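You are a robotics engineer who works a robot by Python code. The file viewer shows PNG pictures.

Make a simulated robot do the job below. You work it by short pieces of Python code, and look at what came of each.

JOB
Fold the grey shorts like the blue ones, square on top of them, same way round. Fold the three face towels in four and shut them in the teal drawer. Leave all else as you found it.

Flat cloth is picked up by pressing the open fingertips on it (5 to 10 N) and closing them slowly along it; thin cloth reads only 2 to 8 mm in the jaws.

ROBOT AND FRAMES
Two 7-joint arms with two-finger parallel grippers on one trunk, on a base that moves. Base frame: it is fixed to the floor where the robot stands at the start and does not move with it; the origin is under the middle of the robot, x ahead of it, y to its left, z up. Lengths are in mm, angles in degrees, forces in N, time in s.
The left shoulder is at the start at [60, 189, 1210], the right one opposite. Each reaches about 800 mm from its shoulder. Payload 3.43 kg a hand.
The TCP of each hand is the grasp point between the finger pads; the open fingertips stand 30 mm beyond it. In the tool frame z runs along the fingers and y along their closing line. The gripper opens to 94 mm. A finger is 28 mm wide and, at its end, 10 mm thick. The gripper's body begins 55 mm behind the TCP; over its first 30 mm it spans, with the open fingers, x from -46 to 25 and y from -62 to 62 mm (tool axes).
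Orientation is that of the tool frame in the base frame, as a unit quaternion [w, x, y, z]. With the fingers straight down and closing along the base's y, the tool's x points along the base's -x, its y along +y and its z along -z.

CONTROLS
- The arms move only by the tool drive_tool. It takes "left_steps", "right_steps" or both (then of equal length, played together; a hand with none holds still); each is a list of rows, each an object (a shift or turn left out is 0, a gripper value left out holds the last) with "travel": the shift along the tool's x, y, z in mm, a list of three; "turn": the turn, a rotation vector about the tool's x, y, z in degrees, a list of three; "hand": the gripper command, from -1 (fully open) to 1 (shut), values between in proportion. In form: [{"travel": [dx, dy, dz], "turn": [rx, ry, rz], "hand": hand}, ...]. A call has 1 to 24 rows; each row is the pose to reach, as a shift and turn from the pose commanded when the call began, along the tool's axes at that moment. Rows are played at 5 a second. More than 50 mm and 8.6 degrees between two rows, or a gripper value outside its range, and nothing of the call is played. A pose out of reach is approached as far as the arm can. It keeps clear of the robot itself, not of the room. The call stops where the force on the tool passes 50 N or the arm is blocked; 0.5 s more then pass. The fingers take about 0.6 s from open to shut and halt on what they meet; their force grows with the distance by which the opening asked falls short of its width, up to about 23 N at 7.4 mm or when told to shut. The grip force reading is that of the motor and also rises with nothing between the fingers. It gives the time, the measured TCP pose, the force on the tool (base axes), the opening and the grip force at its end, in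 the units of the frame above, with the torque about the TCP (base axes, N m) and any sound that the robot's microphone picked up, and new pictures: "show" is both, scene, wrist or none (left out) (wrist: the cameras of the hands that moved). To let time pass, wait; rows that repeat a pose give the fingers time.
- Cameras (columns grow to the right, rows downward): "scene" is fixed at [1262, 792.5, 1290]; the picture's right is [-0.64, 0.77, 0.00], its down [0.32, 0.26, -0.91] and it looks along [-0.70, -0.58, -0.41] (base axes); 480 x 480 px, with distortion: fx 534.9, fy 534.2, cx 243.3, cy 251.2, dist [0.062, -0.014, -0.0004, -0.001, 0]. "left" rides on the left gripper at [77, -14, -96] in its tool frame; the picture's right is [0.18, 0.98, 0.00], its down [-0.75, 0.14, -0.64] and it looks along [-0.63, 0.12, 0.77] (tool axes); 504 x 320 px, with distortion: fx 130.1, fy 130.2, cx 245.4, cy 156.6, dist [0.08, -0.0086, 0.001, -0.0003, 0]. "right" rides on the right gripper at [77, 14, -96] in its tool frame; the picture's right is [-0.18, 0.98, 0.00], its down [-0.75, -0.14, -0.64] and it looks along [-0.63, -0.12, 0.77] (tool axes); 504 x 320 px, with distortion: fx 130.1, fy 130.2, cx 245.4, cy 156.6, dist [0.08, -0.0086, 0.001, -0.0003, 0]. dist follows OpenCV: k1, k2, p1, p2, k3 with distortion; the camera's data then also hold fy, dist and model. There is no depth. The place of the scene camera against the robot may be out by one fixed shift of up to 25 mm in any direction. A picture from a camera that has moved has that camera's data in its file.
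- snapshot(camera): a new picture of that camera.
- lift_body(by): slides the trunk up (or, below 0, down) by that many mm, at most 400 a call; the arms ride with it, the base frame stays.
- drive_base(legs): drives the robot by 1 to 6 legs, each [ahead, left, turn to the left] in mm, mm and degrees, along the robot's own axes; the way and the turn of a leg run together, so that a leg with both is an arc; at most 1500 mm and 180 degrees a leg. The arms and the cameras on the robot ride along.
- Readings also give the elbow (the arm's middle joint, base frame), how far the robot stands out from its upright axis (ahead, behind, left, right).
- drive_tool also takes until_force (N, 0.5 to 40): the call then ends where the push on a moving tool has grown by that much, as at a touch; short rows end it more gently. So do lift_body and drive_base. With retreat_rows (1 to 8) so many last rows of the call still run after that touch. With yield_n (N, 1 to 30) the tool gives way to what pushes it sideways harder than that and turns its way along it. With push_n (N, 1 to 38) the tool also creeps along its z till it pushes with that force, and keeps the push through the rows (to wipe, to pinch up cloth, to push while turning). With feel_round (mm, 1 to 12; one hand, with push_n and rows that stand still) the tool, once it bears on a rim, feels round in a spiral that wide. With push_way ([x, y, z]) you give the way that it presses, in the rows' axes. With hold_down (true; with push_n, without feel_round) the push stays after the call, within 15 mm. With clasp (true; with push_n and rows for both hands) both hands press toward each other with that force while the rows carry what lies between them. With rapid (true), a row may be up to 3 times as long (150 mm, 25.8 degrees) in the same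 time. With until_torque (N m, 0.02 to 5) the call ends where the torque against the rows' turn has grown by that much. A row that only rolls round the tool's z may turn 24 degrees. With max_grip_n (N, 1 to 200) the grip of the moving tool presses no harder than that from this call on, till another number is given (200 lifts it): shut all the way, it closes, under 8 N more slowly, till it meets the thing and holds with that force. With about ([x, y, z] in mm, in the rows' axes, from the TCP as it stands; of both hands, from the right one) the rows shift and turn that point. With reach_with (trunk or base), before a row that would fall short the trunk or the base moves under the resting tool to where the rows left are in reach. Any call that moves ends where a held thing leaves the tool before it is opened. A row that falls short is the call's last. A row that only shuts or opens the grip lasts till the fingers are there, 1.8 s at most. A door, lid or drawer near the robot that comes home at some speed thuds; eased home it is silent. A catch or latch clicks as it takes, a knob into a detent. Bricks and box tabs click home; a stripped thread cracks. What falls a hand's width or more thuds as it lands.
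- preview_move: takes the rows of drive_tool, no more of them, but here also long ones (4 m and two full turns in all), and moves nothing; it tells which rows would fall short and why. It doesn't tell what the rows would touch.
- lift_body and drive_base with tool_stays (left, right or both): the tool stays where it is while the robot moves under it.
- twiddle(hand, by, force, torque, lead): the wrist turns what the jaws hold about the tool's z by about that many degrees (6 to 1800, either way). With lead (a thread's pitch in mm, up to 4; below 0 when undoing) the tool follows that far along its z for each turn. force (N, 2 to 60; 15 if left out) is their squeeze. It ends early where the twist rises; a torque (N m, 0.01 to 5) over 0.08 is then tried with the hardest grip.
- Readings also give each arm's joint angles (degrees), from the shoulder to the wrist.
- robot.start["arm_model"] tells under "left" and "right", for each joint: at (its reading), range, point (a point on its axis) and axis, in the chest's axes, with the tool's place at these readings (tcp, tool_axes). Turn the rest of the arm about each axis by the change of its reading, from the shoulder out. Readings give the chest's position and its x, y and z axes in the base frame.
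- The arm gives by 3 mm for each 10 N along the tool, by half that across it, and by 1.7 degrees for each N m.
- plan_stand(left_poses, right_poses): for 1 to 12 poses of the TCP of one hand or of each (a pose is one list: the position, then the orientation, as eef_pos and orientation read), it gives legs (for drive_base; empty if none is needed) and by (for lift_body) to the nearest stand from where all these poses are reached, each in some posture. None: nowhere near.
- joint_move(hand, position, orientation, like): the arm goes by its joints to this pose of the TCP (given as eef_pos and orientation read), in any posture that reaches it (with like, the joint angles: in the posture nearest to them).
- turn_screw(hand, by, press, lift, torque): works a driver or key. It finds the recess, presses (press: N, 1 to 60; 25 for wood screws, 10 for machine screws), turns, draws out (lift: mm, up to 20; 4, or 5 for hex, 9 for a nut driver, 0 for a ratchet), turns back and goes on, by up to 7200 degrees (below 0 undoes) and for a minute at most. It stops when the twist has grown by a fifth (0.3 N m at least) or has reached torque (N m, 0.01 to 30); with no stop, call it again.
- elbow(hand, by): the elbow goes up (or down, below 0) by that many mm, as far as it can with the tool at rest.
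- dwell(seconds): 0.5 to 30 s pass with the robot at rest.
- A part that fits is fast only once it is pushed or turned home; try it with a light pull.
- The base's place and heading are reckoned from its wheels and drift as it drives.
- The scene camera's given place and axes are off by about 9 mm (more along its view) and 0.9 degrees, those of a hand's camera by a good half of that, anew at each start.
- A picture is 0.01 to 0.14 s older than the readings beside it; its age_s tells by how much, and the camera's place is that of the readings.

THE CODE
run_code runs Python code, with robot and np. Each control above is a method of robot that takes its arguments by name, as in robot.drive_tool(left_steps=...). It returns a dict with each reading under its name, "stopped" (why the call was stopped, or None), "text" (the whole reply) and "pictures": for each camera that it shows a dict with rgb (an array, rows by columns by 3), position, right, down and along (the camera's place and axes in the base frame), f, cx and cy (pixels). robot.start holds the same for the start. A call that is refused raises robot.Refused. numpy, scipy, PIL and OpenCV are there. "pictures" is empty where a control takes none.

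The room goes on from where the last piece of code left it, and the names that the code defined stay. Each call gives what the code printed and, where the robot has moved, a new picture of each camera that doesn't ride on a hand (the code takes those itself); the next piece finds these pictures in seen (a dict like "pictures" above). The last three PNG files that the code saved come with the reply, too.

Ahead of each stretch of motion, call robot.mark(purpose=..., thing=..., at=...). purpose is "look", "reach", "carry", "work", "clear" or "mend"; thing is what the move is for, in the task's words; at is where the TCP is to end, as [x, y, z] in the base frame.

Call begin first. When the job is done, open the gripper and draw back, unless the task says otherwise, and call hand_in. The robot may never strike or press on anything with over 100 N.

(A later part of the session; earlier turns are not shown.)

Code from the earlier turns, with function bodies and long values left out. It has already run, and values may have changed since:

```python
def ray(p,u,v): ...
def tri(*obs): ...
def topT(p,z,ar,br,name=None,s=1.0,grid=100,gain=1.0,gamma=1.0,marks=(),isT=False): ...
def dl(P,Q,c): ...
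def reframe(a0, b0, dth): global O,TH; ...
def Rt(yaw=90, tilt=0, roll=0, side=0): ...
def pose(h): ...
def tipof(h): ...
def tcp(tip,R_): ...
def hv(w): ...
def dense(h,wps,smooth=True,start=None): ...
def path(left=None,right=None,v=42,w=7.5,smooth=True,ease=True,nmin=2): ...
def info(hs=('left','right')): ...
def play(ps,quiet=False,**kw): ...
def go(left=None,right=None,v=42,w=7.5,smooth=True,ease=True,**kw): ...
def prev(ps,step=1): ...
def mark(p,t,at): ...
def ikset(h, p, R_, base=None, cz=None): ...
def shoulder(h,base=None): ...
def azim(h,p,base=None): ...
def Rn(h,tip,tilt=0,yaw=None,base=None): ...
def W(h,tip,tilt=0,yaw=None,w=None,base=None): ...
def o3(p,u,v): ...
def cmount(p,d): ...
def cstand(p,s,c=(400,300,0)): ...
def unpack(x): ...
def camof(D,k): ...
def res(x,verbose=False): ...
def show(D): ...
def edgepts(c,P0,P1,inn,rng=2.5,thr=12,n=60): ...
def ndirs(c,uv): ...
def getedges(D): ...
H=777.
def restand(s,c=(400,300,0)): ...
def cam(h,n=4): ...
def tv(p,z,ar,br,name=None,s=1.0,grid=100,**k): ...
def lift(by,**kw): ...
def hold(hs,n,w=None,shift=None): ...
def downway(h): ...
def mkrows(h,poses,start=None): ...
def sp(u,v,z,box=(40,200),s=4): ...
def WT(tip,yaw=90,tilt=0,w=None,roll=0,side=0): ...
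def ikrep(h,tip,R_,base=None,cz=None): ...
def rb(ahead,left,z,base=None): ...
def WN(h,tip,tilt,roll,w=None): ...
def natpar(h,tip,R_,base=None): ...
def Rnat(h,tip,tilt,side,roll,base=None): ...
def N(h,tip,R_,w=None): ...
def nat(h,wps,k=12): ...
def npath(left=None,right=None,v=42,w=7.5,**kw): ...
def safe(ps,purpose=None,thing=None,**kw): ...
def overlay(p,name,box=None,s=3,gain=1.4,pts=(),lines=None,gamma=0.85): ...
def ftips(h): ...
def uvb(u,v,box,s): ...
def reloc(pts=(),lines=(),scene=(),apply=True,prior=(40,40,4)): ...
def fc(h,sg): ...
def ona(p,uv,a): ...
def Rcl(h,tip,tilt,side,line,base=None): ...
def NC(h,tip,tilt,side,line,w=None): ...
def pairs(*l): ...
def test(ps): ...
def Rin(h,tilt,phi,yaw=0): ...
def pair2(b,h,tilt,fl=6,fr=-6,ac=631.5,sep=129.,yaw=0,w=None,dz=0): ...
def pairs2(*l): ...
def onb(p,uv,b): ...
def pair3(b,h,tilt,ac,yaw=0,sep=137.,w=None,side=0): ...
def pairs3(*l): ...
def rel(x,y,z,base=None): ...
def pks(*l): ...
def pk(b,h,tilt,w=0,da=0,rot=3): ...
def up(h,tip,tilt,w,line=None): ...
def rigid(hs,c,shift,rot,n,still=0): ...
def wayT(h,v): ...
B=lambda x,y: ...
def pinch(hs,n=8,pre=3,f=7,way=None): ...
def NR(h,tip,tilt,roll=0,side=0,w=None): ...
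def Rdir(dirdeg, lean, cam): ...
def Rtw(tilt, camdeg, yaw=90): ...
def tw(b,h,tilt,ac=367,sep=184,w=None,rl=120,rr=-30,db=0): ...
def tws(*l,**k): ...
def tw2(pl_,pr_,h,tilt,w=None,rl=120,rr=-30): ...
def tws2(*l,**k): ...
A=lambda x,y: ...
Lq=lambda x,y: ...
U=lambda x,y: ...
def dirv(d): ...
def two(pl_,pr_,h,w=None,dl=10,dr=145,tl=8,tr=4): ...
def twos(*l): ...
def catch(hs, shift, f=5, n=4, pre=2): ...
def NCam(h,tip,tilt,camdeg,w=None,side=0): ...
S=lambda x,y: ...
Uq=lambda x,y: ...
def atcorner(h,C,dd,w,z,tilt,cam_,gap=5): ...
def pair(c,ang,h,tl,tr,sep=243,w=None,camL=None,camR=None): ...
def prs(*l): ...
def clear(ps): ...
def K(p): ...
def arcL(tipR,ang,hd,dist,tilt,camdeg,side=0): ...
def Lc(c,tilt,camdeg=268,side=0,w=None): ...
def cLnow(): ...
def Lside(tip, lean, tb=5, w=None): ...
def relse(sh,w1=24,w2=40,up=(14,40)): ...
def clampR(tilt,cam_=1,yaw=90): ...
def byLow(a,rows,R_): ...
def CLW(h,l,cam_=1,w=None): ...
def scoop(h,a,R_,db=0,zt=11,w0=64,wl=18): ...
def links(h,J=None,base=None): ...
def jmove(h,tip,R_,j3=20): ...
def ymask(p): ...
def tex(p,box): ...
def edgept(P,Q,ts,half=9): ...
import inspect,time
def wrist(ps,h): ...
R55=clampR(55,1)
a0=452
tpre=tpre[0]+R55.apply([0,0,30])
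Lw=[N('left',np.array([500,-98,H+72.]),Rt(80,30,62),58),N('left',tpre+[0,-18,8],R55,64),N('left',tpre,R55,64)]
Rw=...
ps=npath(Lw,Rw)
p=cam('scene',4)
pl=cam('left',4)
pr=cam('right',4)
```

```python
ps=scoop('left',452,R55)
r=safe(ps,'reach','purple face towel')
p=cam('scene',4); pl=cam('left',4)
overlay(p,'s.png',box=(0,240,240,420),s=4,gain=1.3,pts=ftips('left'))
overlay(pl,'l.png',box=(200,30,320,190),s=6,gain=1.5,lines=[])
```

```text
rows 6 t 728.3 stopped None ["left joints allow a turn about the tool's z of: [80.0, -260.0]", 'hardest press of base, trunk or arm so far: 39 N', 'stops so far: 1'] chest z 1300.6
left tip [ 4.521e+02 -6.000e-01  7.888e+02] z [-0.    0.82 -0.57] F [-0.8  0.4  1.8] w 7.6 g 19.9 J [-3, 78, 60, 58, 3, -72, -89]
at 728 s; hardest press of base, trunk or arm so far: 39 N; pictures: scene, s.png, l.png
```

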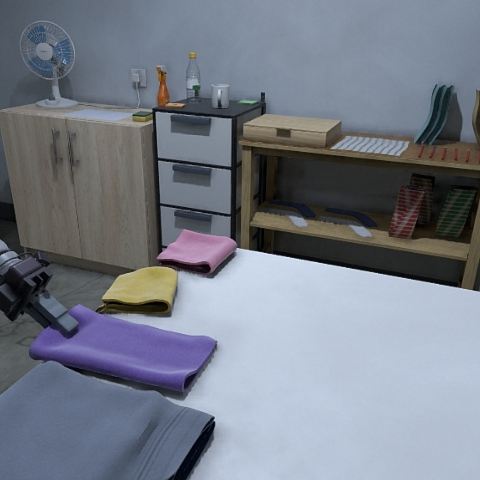

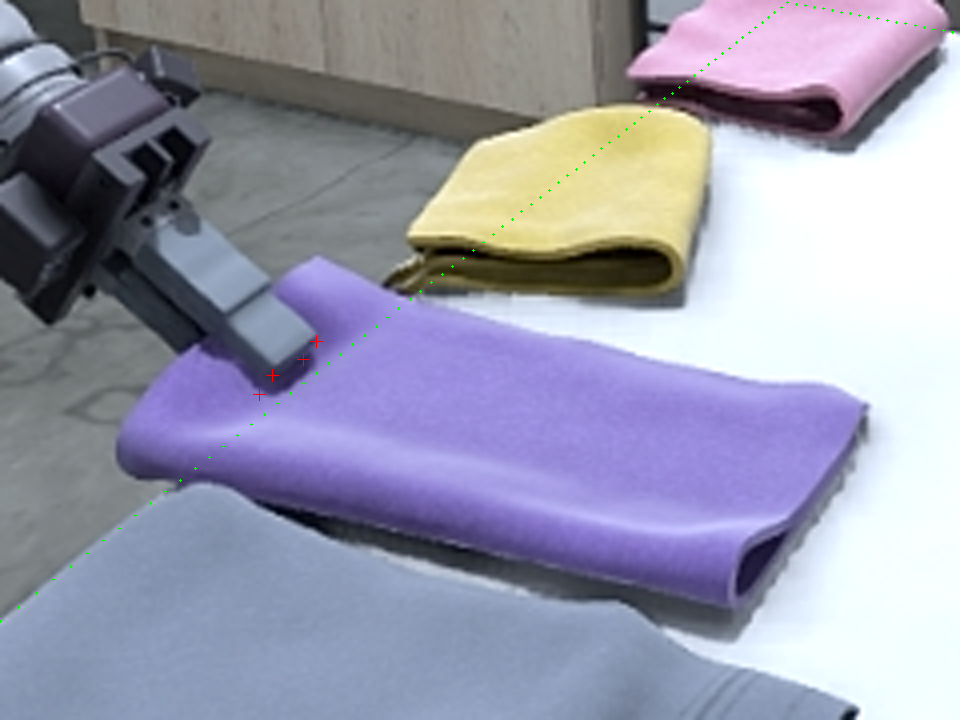

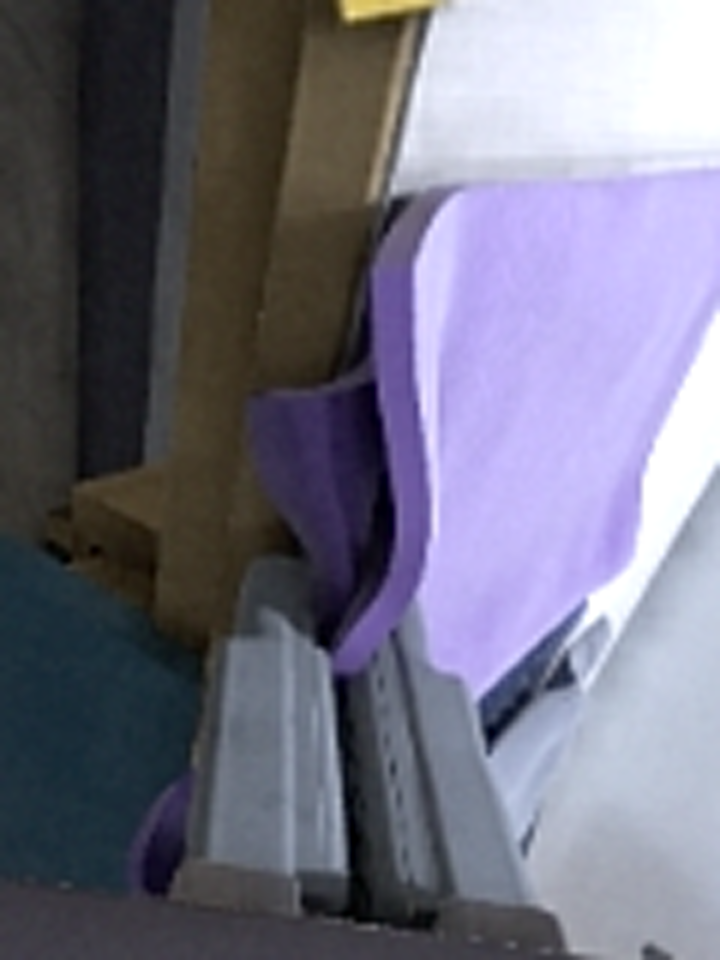

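```python
ps=npath(CLW('left',[(452,-8,60,52),(452,-34,150,46),(452,-58,216,40),(452,-52,200,40)]),None,v=34)
print(len(ps['left']),test(ps)); print(wrist(ps,'left').tolist())
r=safe(ps,'work','purple face towel')
p=cam('scene',4); pl=cam('left',4); pr=cam('right',4)
overlay(p,'s.png',box=(0,140,240,400),s=4,gain=1.3,pts=ftips('left'))
overlay(pl,'l.png',s=2,gain=1.4)
overlay(pr,'r.png',box=(180,100,400,220),s=4,gain=1.4)
```

```text
8 every row is in reach
[[256.0, 178.0, -356.0], [256.0, 179.0, -318.0], [253.0, 179.0, -280.0], [249.0, 179.0, -243.0], [245.0, 179.0, -205.0], [242.0, 179.0, -167.0], [240.0, 179.0, -129.0], [246.0, 179.0, -144.0]]
rows 8 t 730.5 stopped None ["left joints allow a turn about the tool's z of: [80.0, -260.0]", 'hardest press of base, trunk or arm so far: 39 N', 'stops so far: 1'] chest z 1300.6
left tip [451.4 -52.1 976.7] z [ 0.01  0.64 -0.77] F [-0.2  0.3  0. ] w 7.5 g 20.6 J [-2, 22, 63, 111, 2, -56, -89]
at 731 s; hardest press of base, trunk or arm so far: 39 N; pictures: scene, s.png, l.png, r.png
```

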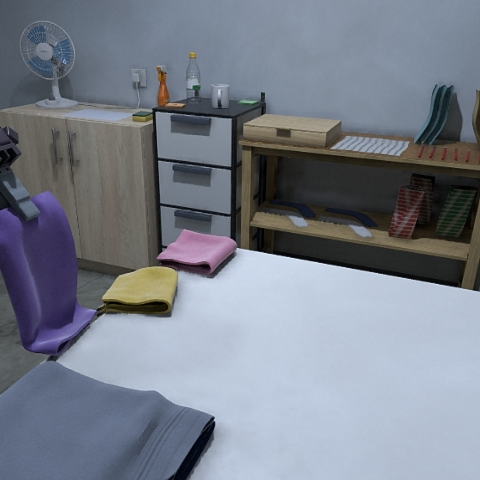

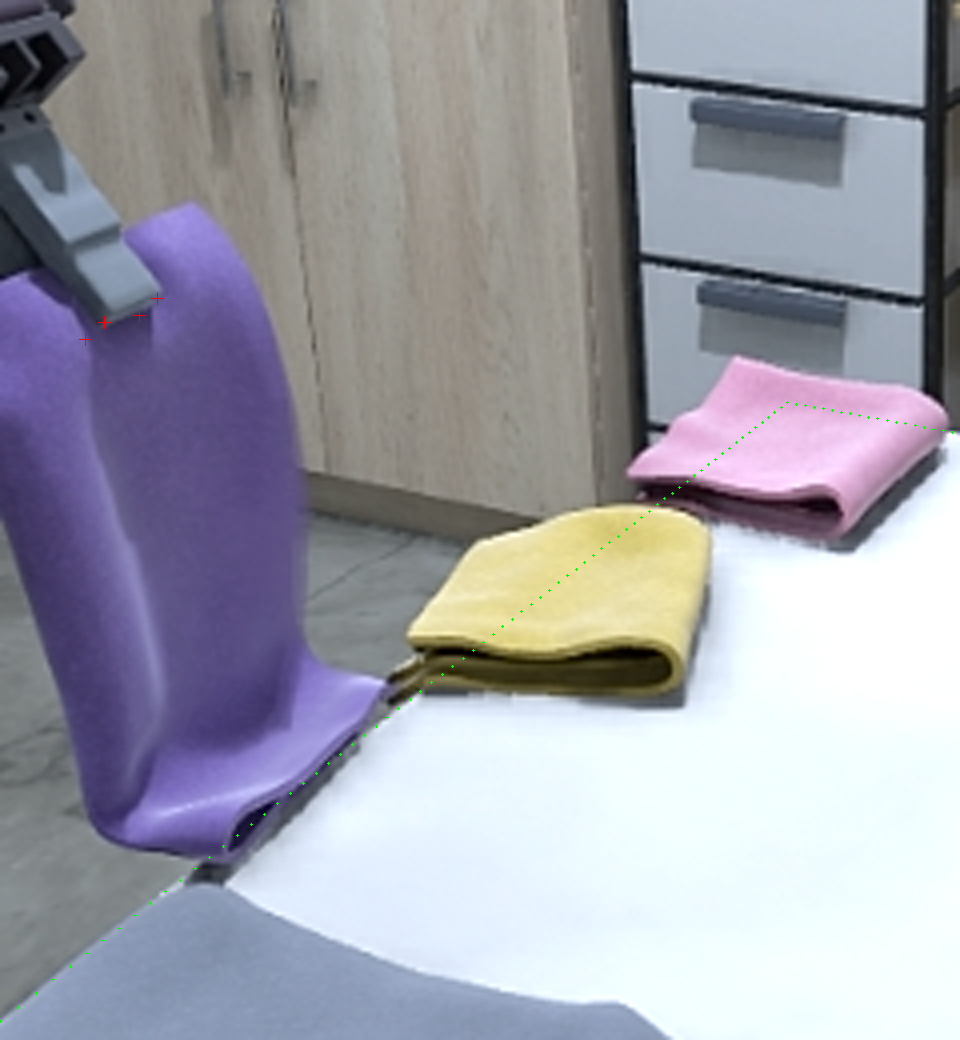

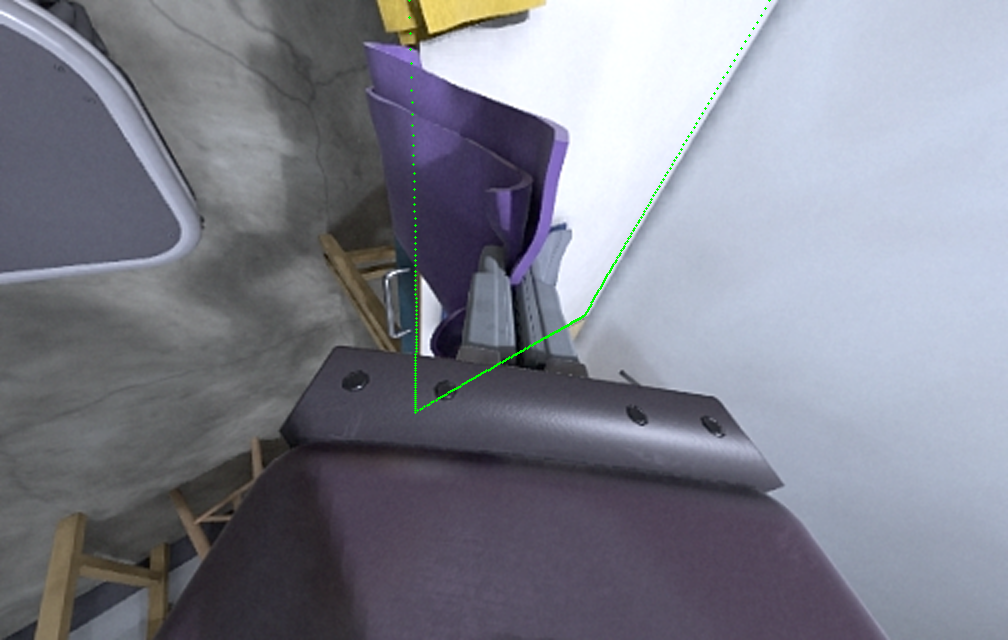

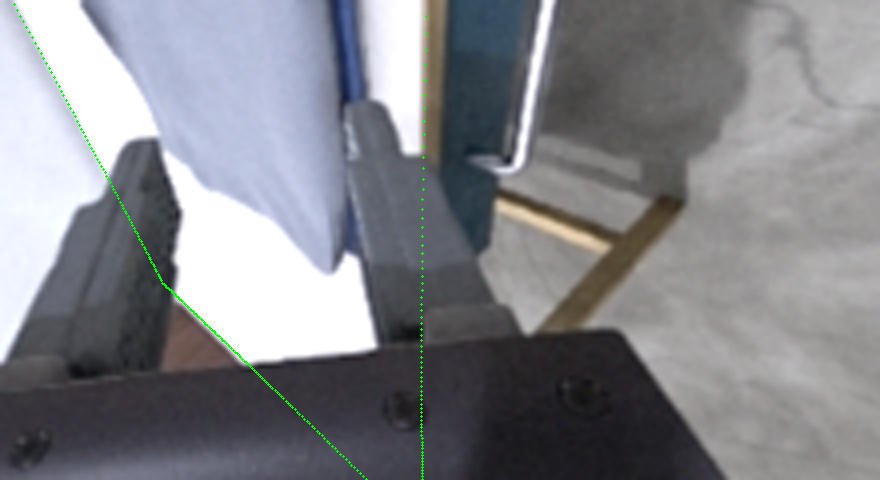

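```python
ps=npath(CLW('left',[(452,-74,208,38),(452,-88,208,36)]),None,v=22)
print(len(ps['left']),test(ps)); print(wrist(ps,'left').tolist())
r=safe(ps,'work','purple face towel')
p=cam('scene',4); pl=cam('left',4)
overlay(p,'s.png',box=(0,140,240,400),s=4,gain=1.3,pts=ftips('left'))
overlay(pl,'l.png',box=(130,0,330,190),s=5,gain=1.4)
```

```text
3 every row is in reach
[[239.0, 179.0, -137.0], [228.0, 179.0, -129.0], [223.0, 179.0, -125.0]]
rows 3 t 731.7 stopped None ["left joints allow a turn about the tool's z of: [80.0, -260.0]", 'hardest press of base, trunk or arm so far: 39 N', 'stops so far: 1'] chest z 1300.6
left tip [452.1 -87.8 984.2] z [-0.    0.59 -0.81] F [ 0.1 -0.3  0.3] w 7.5 g 20.1 J [-4, 18, 63, 117, 3, -54, -88]
at 732 s; hardest press of base, trunk or arm so far: 39 N; pictures: scene, s.png, l.png
```

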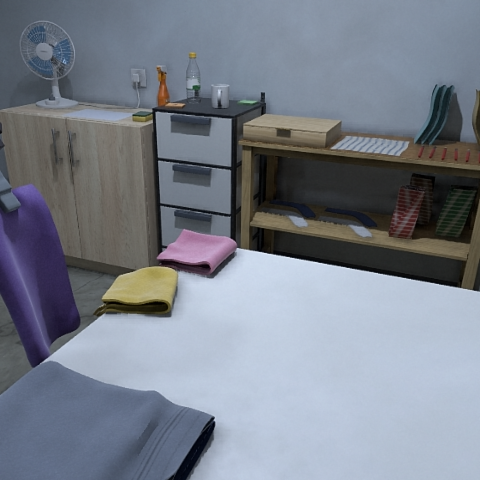

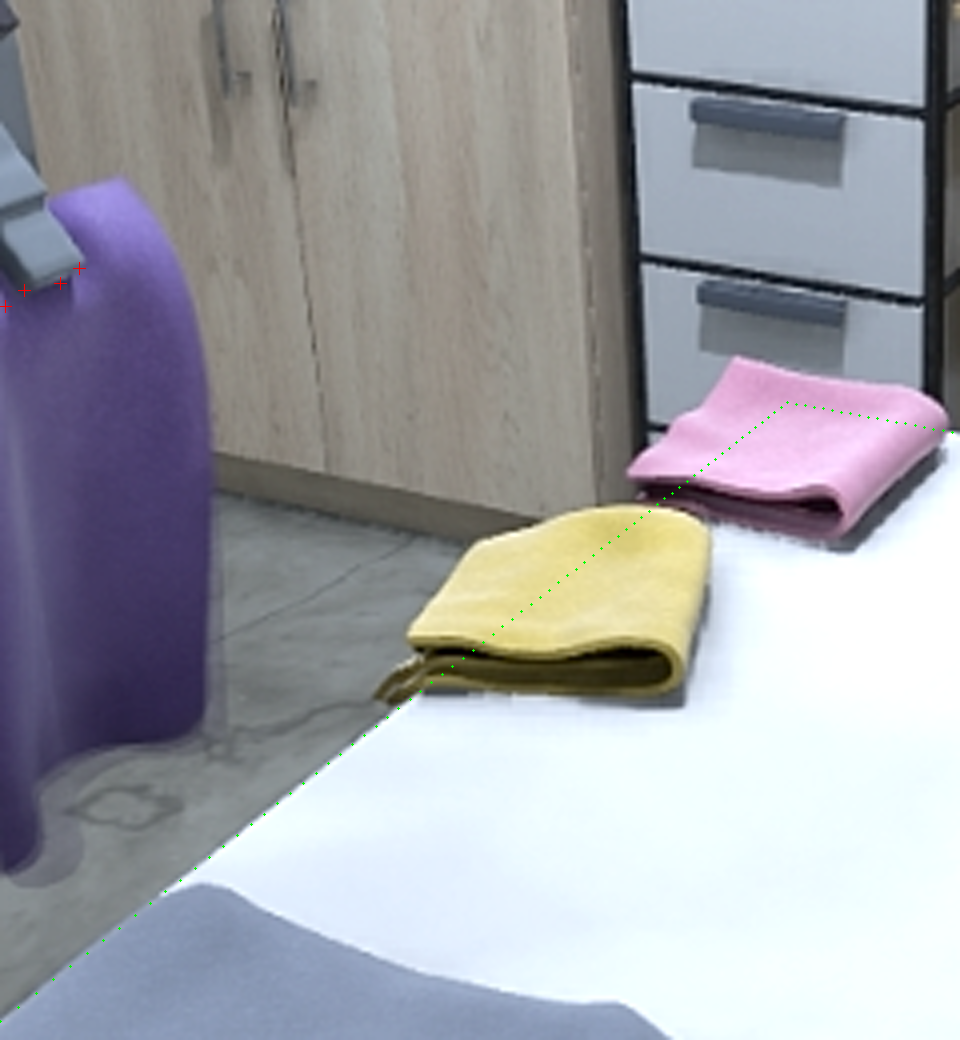

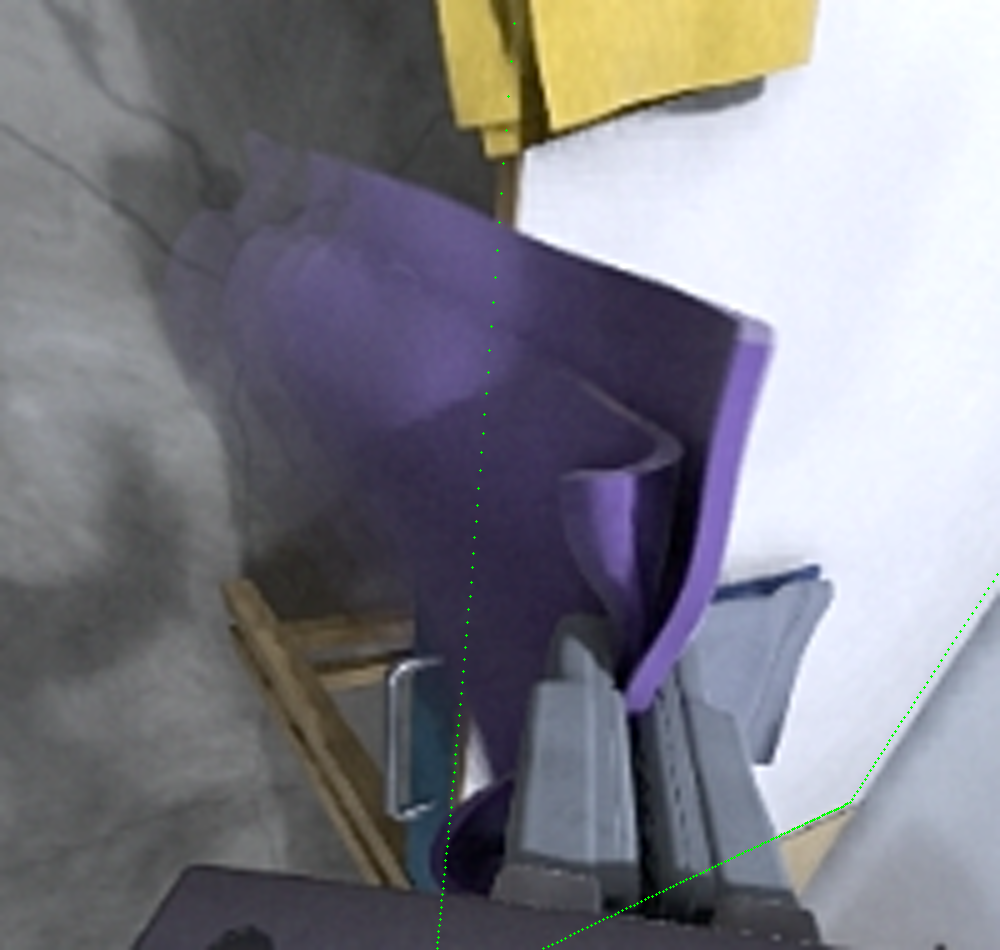

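```python
time.sleep(1.5)
p=cam('scene',3); pl=cam('left',3)
overlay(p,'s.png',box=(0,160,160,400),s=4,gain=1.5,pts=ftips('left'))
overlay(pl,'l.png',box=(130,0,330,190),s=5,gain=1.6)
```

```text
at 735 s; hardest press of base, trunk or arm so far: 39 N; pictures: s.png, l.png
```

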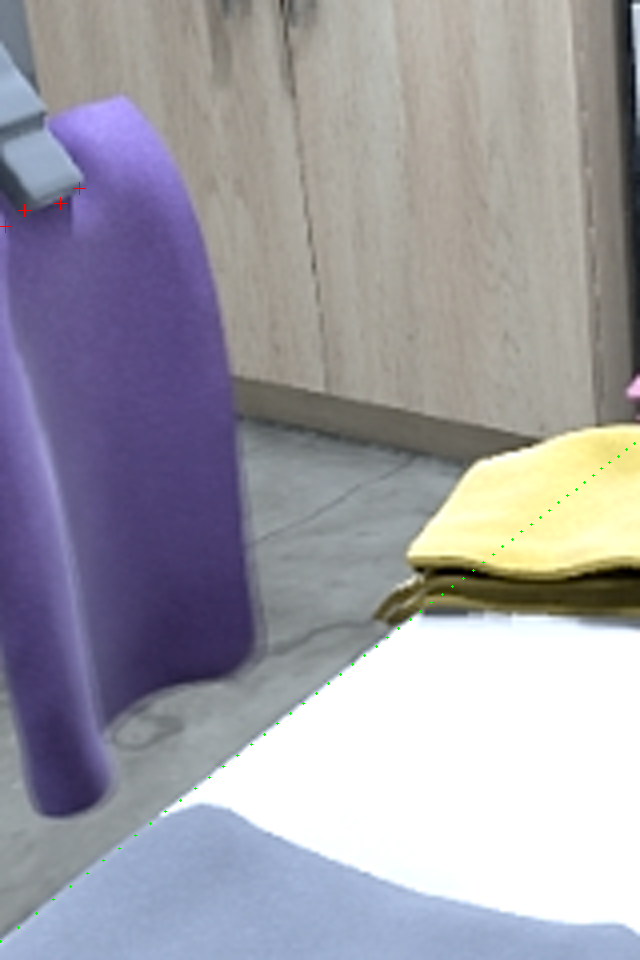

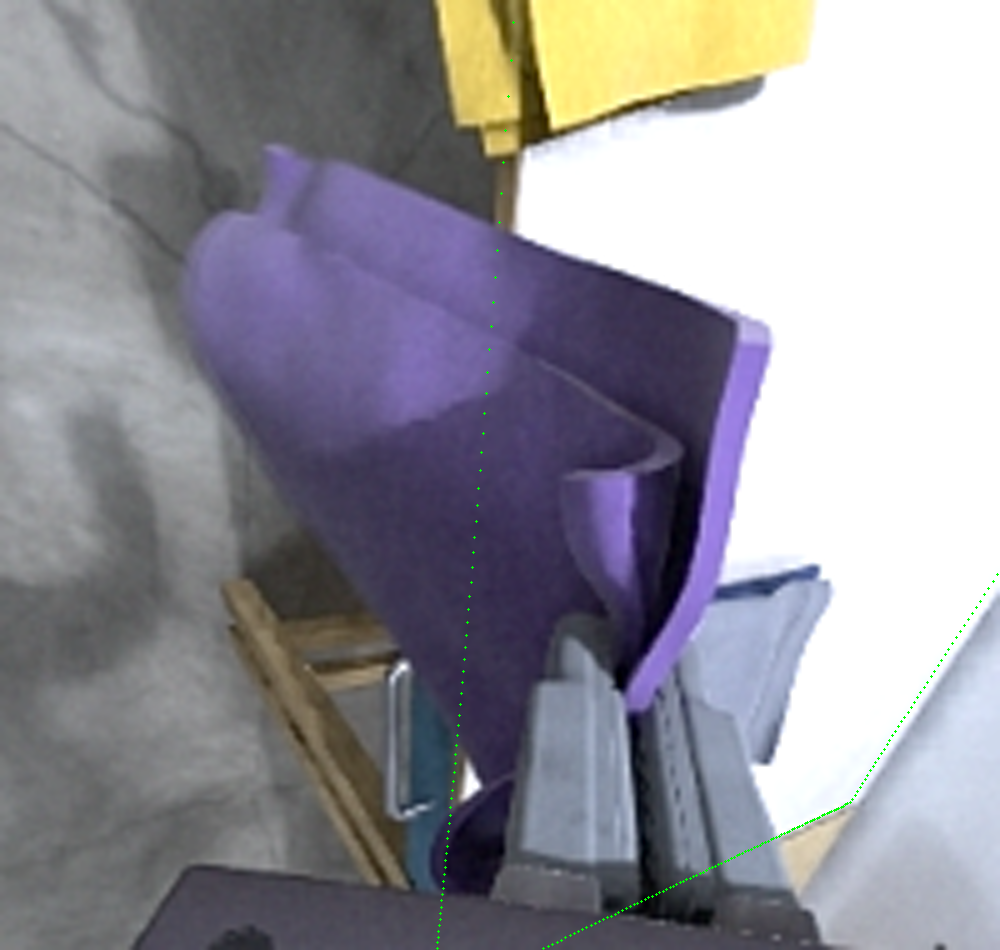

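```python
bs=(0,160,160,400); bl=(130,0,330,190)
print(tri((p,)+uvb(256,652,bs,4),(pl,)+uvb(325,162,bl,5)), tri((p,)+uvb(235,672,bs,4),(pl,)+uvb(272,148,bl,5)))
for uv in [(70,815),(105,790),(170,685),(240,668)]:
    o,d=ray(p,*uvb(*uv,bs,4)); print(uv,[ (o+d*(b-o[1])/d[1]).round().tolist() for b in (-60,-80,-100)])
```

```text
(array([390.1, -63.6, 757.5]), [6.1, 6.1]) (array([390.7, -76.6, 743.9]), [5.9, 5.9])
(70, 815) [[515.0, -60.0, 751.0], [497.0, -80.0, 733.0], [479.0, -100.0, 716.0]]
(105, 790) [[496.0, -60.0, 751.0], [478.0, -80.0, 733.0], [459.0, -100.0, 715.0]]
(170, 685) [[454.0, -60.0, 776.0], [434.0, -80.0, 759.0], [414.0, -100.0, 742.0]]
(240, 668) [[413.0, -60.0, 761.0], [392.0, -80.0, 743.0], [371.0, -100.0, 726.0]]
at 735 s; hardest press of base, trunk or arm so far: 39 N; pictures: none, as the robot has not moved
```

```python
ps=npath(CLW('left',[(452,-30,203,35),(452,35,192,33),(452,90,164,33),(452,128,130,33),(452,140,114,33)]),None,v=30)
print(len(ps['left']),test(ps))
r=safe(ps,'work','purple face towel')
p=cam('scene',4); pl=cam('left',4); pr=cam('right',4)
overlay(p,'s.png',box=(0,200,240,420),s=4,gain=1.3,pts=ftips('left'))
overlay(pl,'l.png',s=2,gain=1.4)
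tv(p,H,(340,580),(-70,200),'t.png',s=3,grid=50,gain=1.3)
```

```text
10 every row is in reach
rows 10 t 740.7 stopped None ["left joints allow a turn about the tool's z of: [80.0, -260.0]", 'hardest press of base, trunk or arm so far: 39 N', 'stops so far: 1'] chest z 1300.6
left tip [452.  140.1 892. ] z [ 0.    0.55 -0.84] F [-0.5 -0.2  0.4] w 7.5 g 20.7 J [-1, 57, 38, 69, 2, -17, -91]
at 741 s; hardest press of base, trunk or arm so far: 39 N; pictures: scene, s.png, l.png, t.png
```

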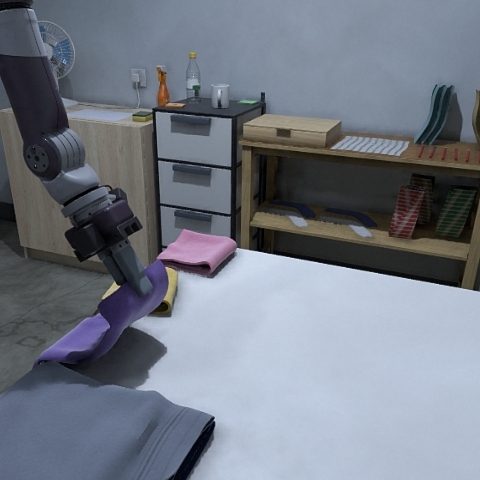

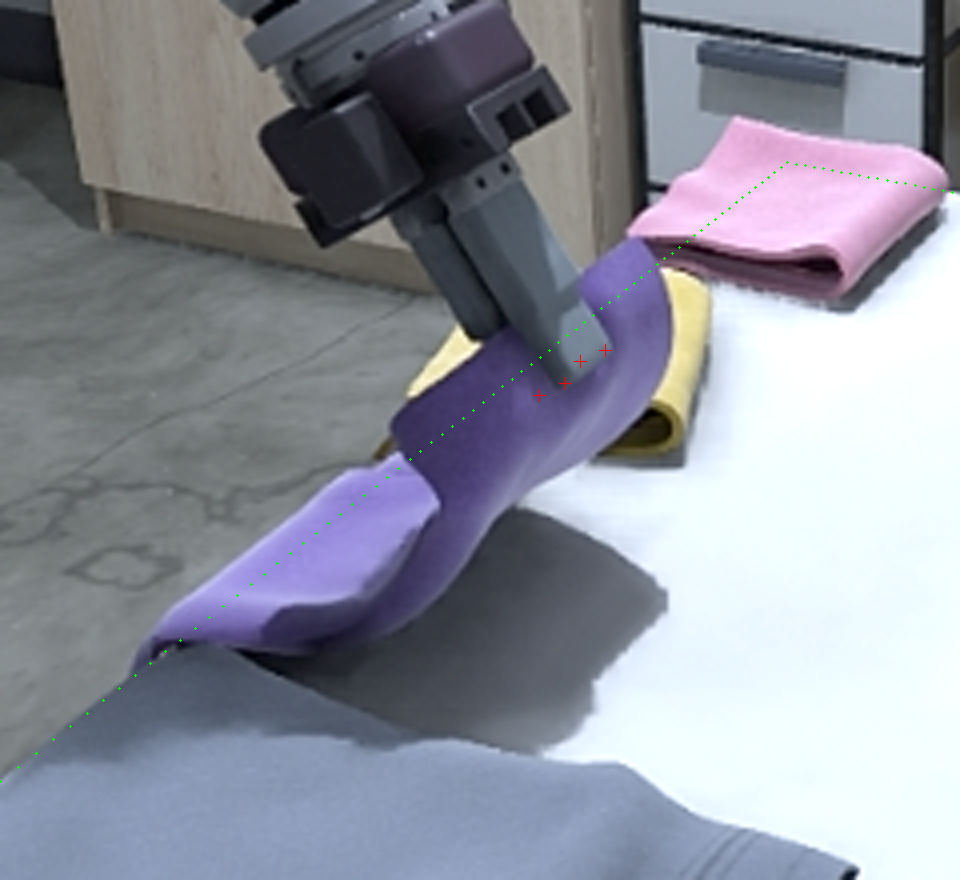

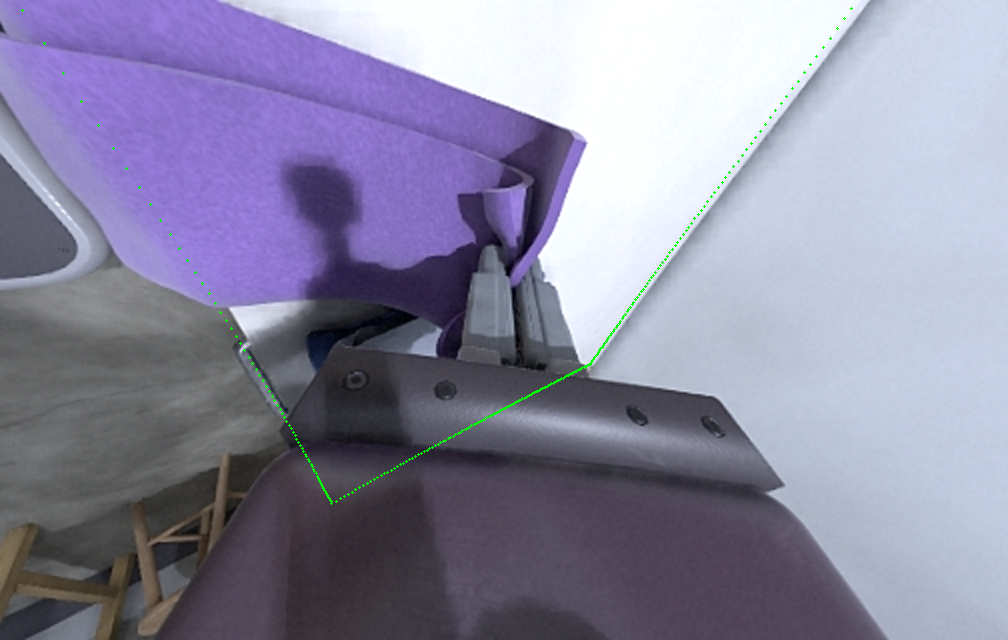

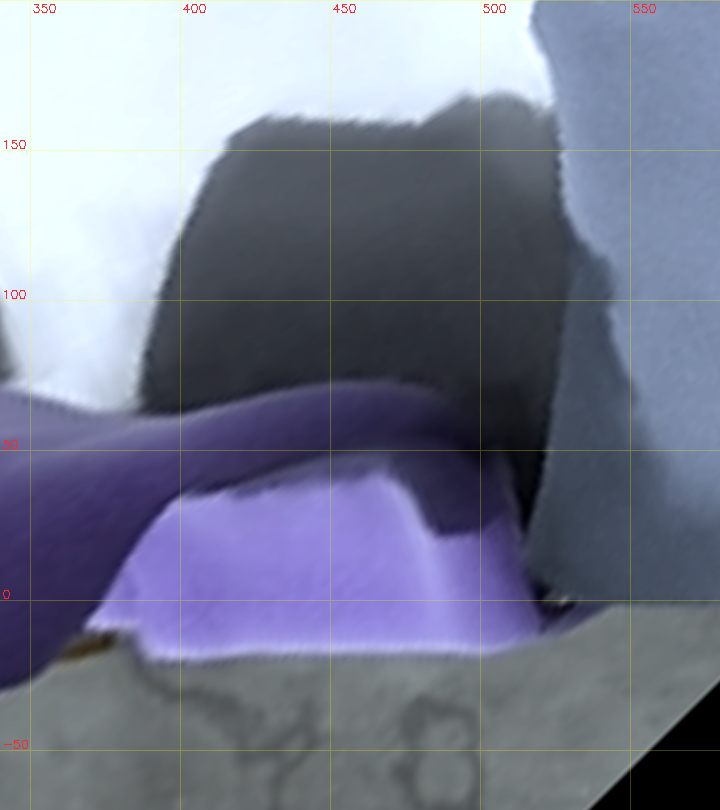

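```python
pr=cam('right',6)
overlay(pr,'r.png',box=(230,110,340,200),s=9,gain=1.5,pts=[np.array([520,b,z]) for b,z in[(0,H),(-20,H-10),(-25,H-30)]])
overlay(p,'s.png',box=(20,320,90,390),s=12,gain=1.8,pts=[np.array([520,b,z]) for b,z in[(0,H),(-20,H-10),(-25,H-30)]])
tv(pl,H,(340,580),(-70,200),'t.png',s=3,grid=50,gain=1.3)
```

```text
at 741 s; hardest press of base, trunk or arm so far: 39 N; pictures: r.png, s.png, t.png
```

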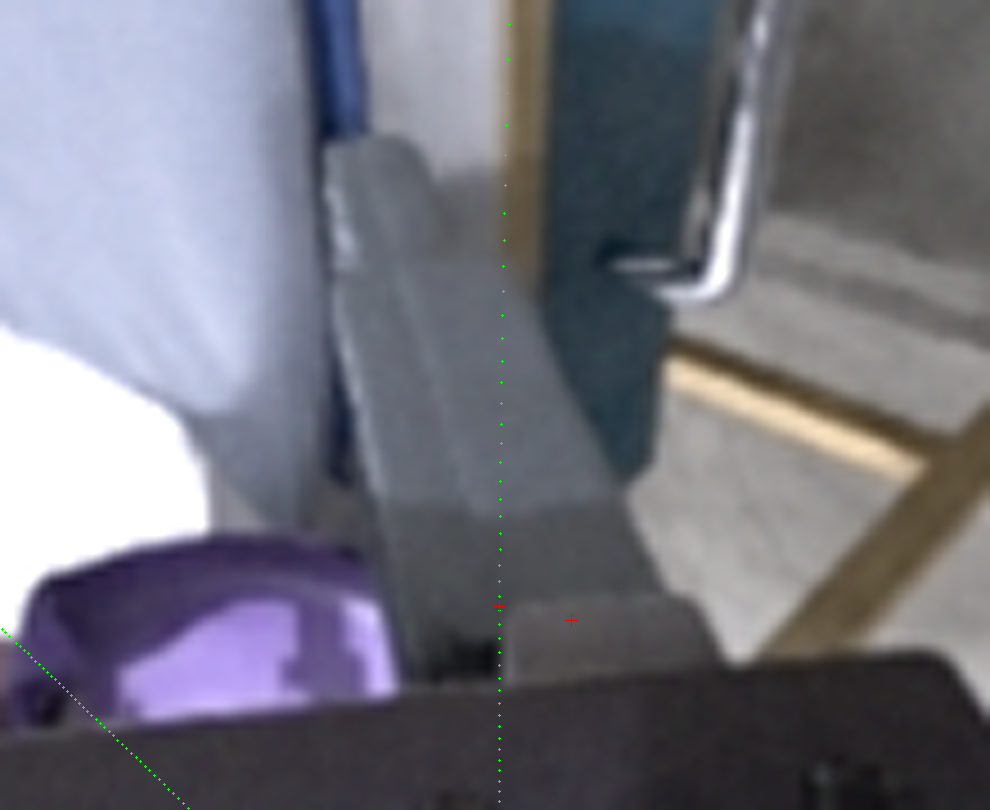

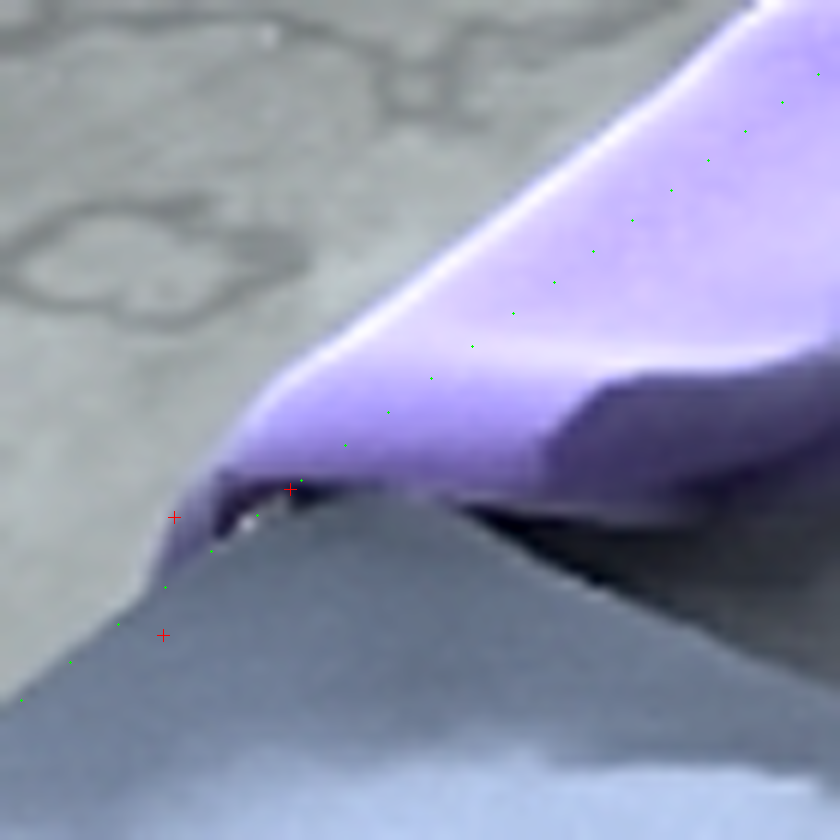

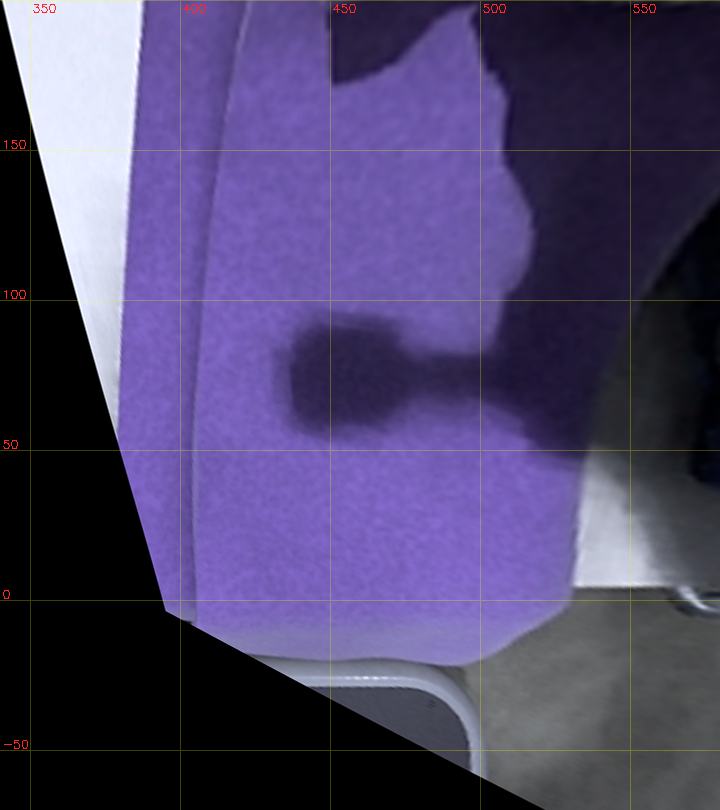

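```python
ps=npath(CLW('left',[(452,159,112,33)]),None,v=14)
r=safe(ps,'work','purple face towel')
p=cam('scene',4); pl=cam('left',4)
overlay(p,'s.png',box=(0,240,200,400),s=5,gain=1.4,pts=[np.array([520,b,z]) for b,z in[(0,H),(-20,H-10),(-25,H-30)]])
tv(p,H,(340,580),(-70,200),'t.png',s=3,grid=50,gain=1.3)
tv(pl,H,(340,580),(-70,200),'t2.png',s=3,grid=50,gain=1.3)
```

```text
rows 3 t 742.0 stopped None ["left joints allow a turn about the tool's z of: [80.0, -360.0]", 'hardest press of base, trunk or arm so far: 39 N', 'stops so far: 1'] chest z 1300.5
left tip [451.7 159.7 888.9] z [-0.    0.55 -0.84] F [-0.1 -0.6  0.7] w 7.5 g 20.0 J [-1, 60, 35, 65, 3, -14, -92]
at 742 s; hardest press of base, trunk or arm so far: 39 N; pictures: scene, s.png, t.png, t2.png
```

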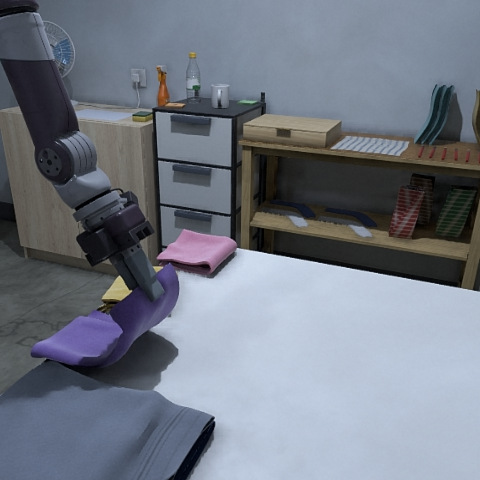

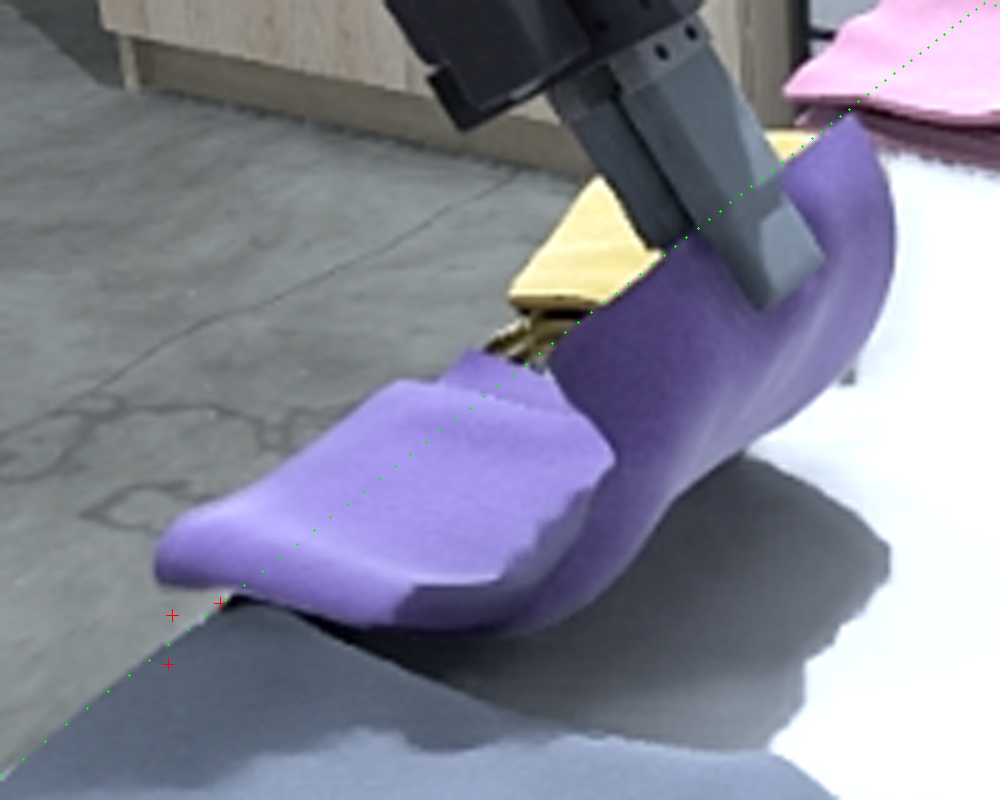

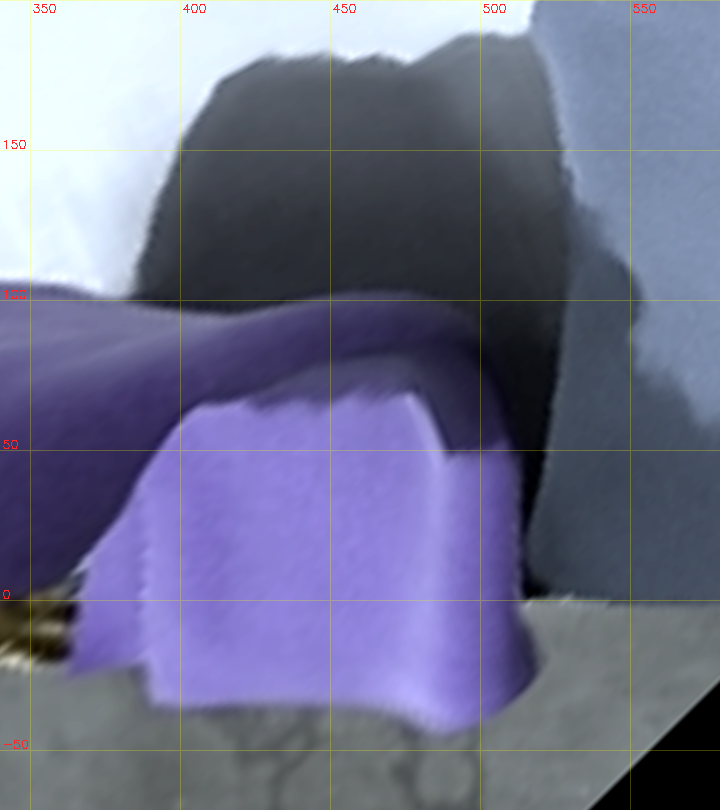

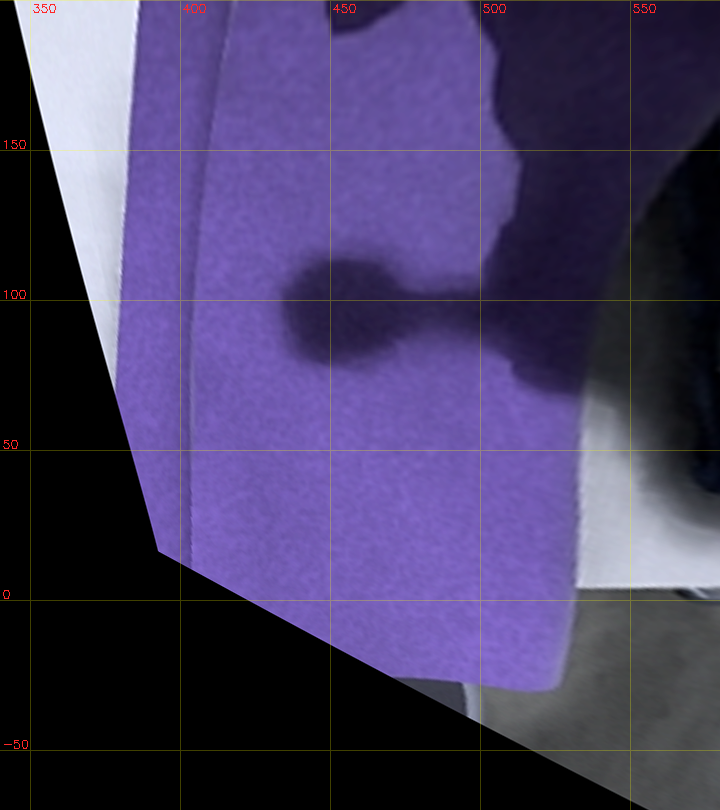

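```python
ps=npath(CLW('left',[(452,126,115,35),(451,80,103,41),(450,35,72,49),(450,4,31,55)]),None,v=28)
print(len(ps['left']),test(ps))
r=safe(ps,'work','purple face towel')
p=cam('scene',4); pl=cam('left',4)
overlay(p,'s.png',box=(0,240,200,400),s=5,gain=1.4)
overlay(pl,'l.png',box=(170,0,350,190),s=5,gain=1.5,lines=[])
```

```text
9 every row is in reach
rows 9 t 744.5 stopped None ["left joints allow a turn about the tool's z of: [80.0, -260.0]", 'hardest press of base, trunk or arm so far: 39 N', 'stops so far: 1'] chest z 1300.5
left tip [451.3   2.8 808.2] z [ 0.    0.82 -0.58] F [-0.4 -0.2  1.2] w 7.5 g 20.5 J [-2, 73, 59, 65, 2, -72, -89]
at 745 s; hardest press of base, trunk or arm so far: 39 N; pictures: scene, s.png, l.png
```

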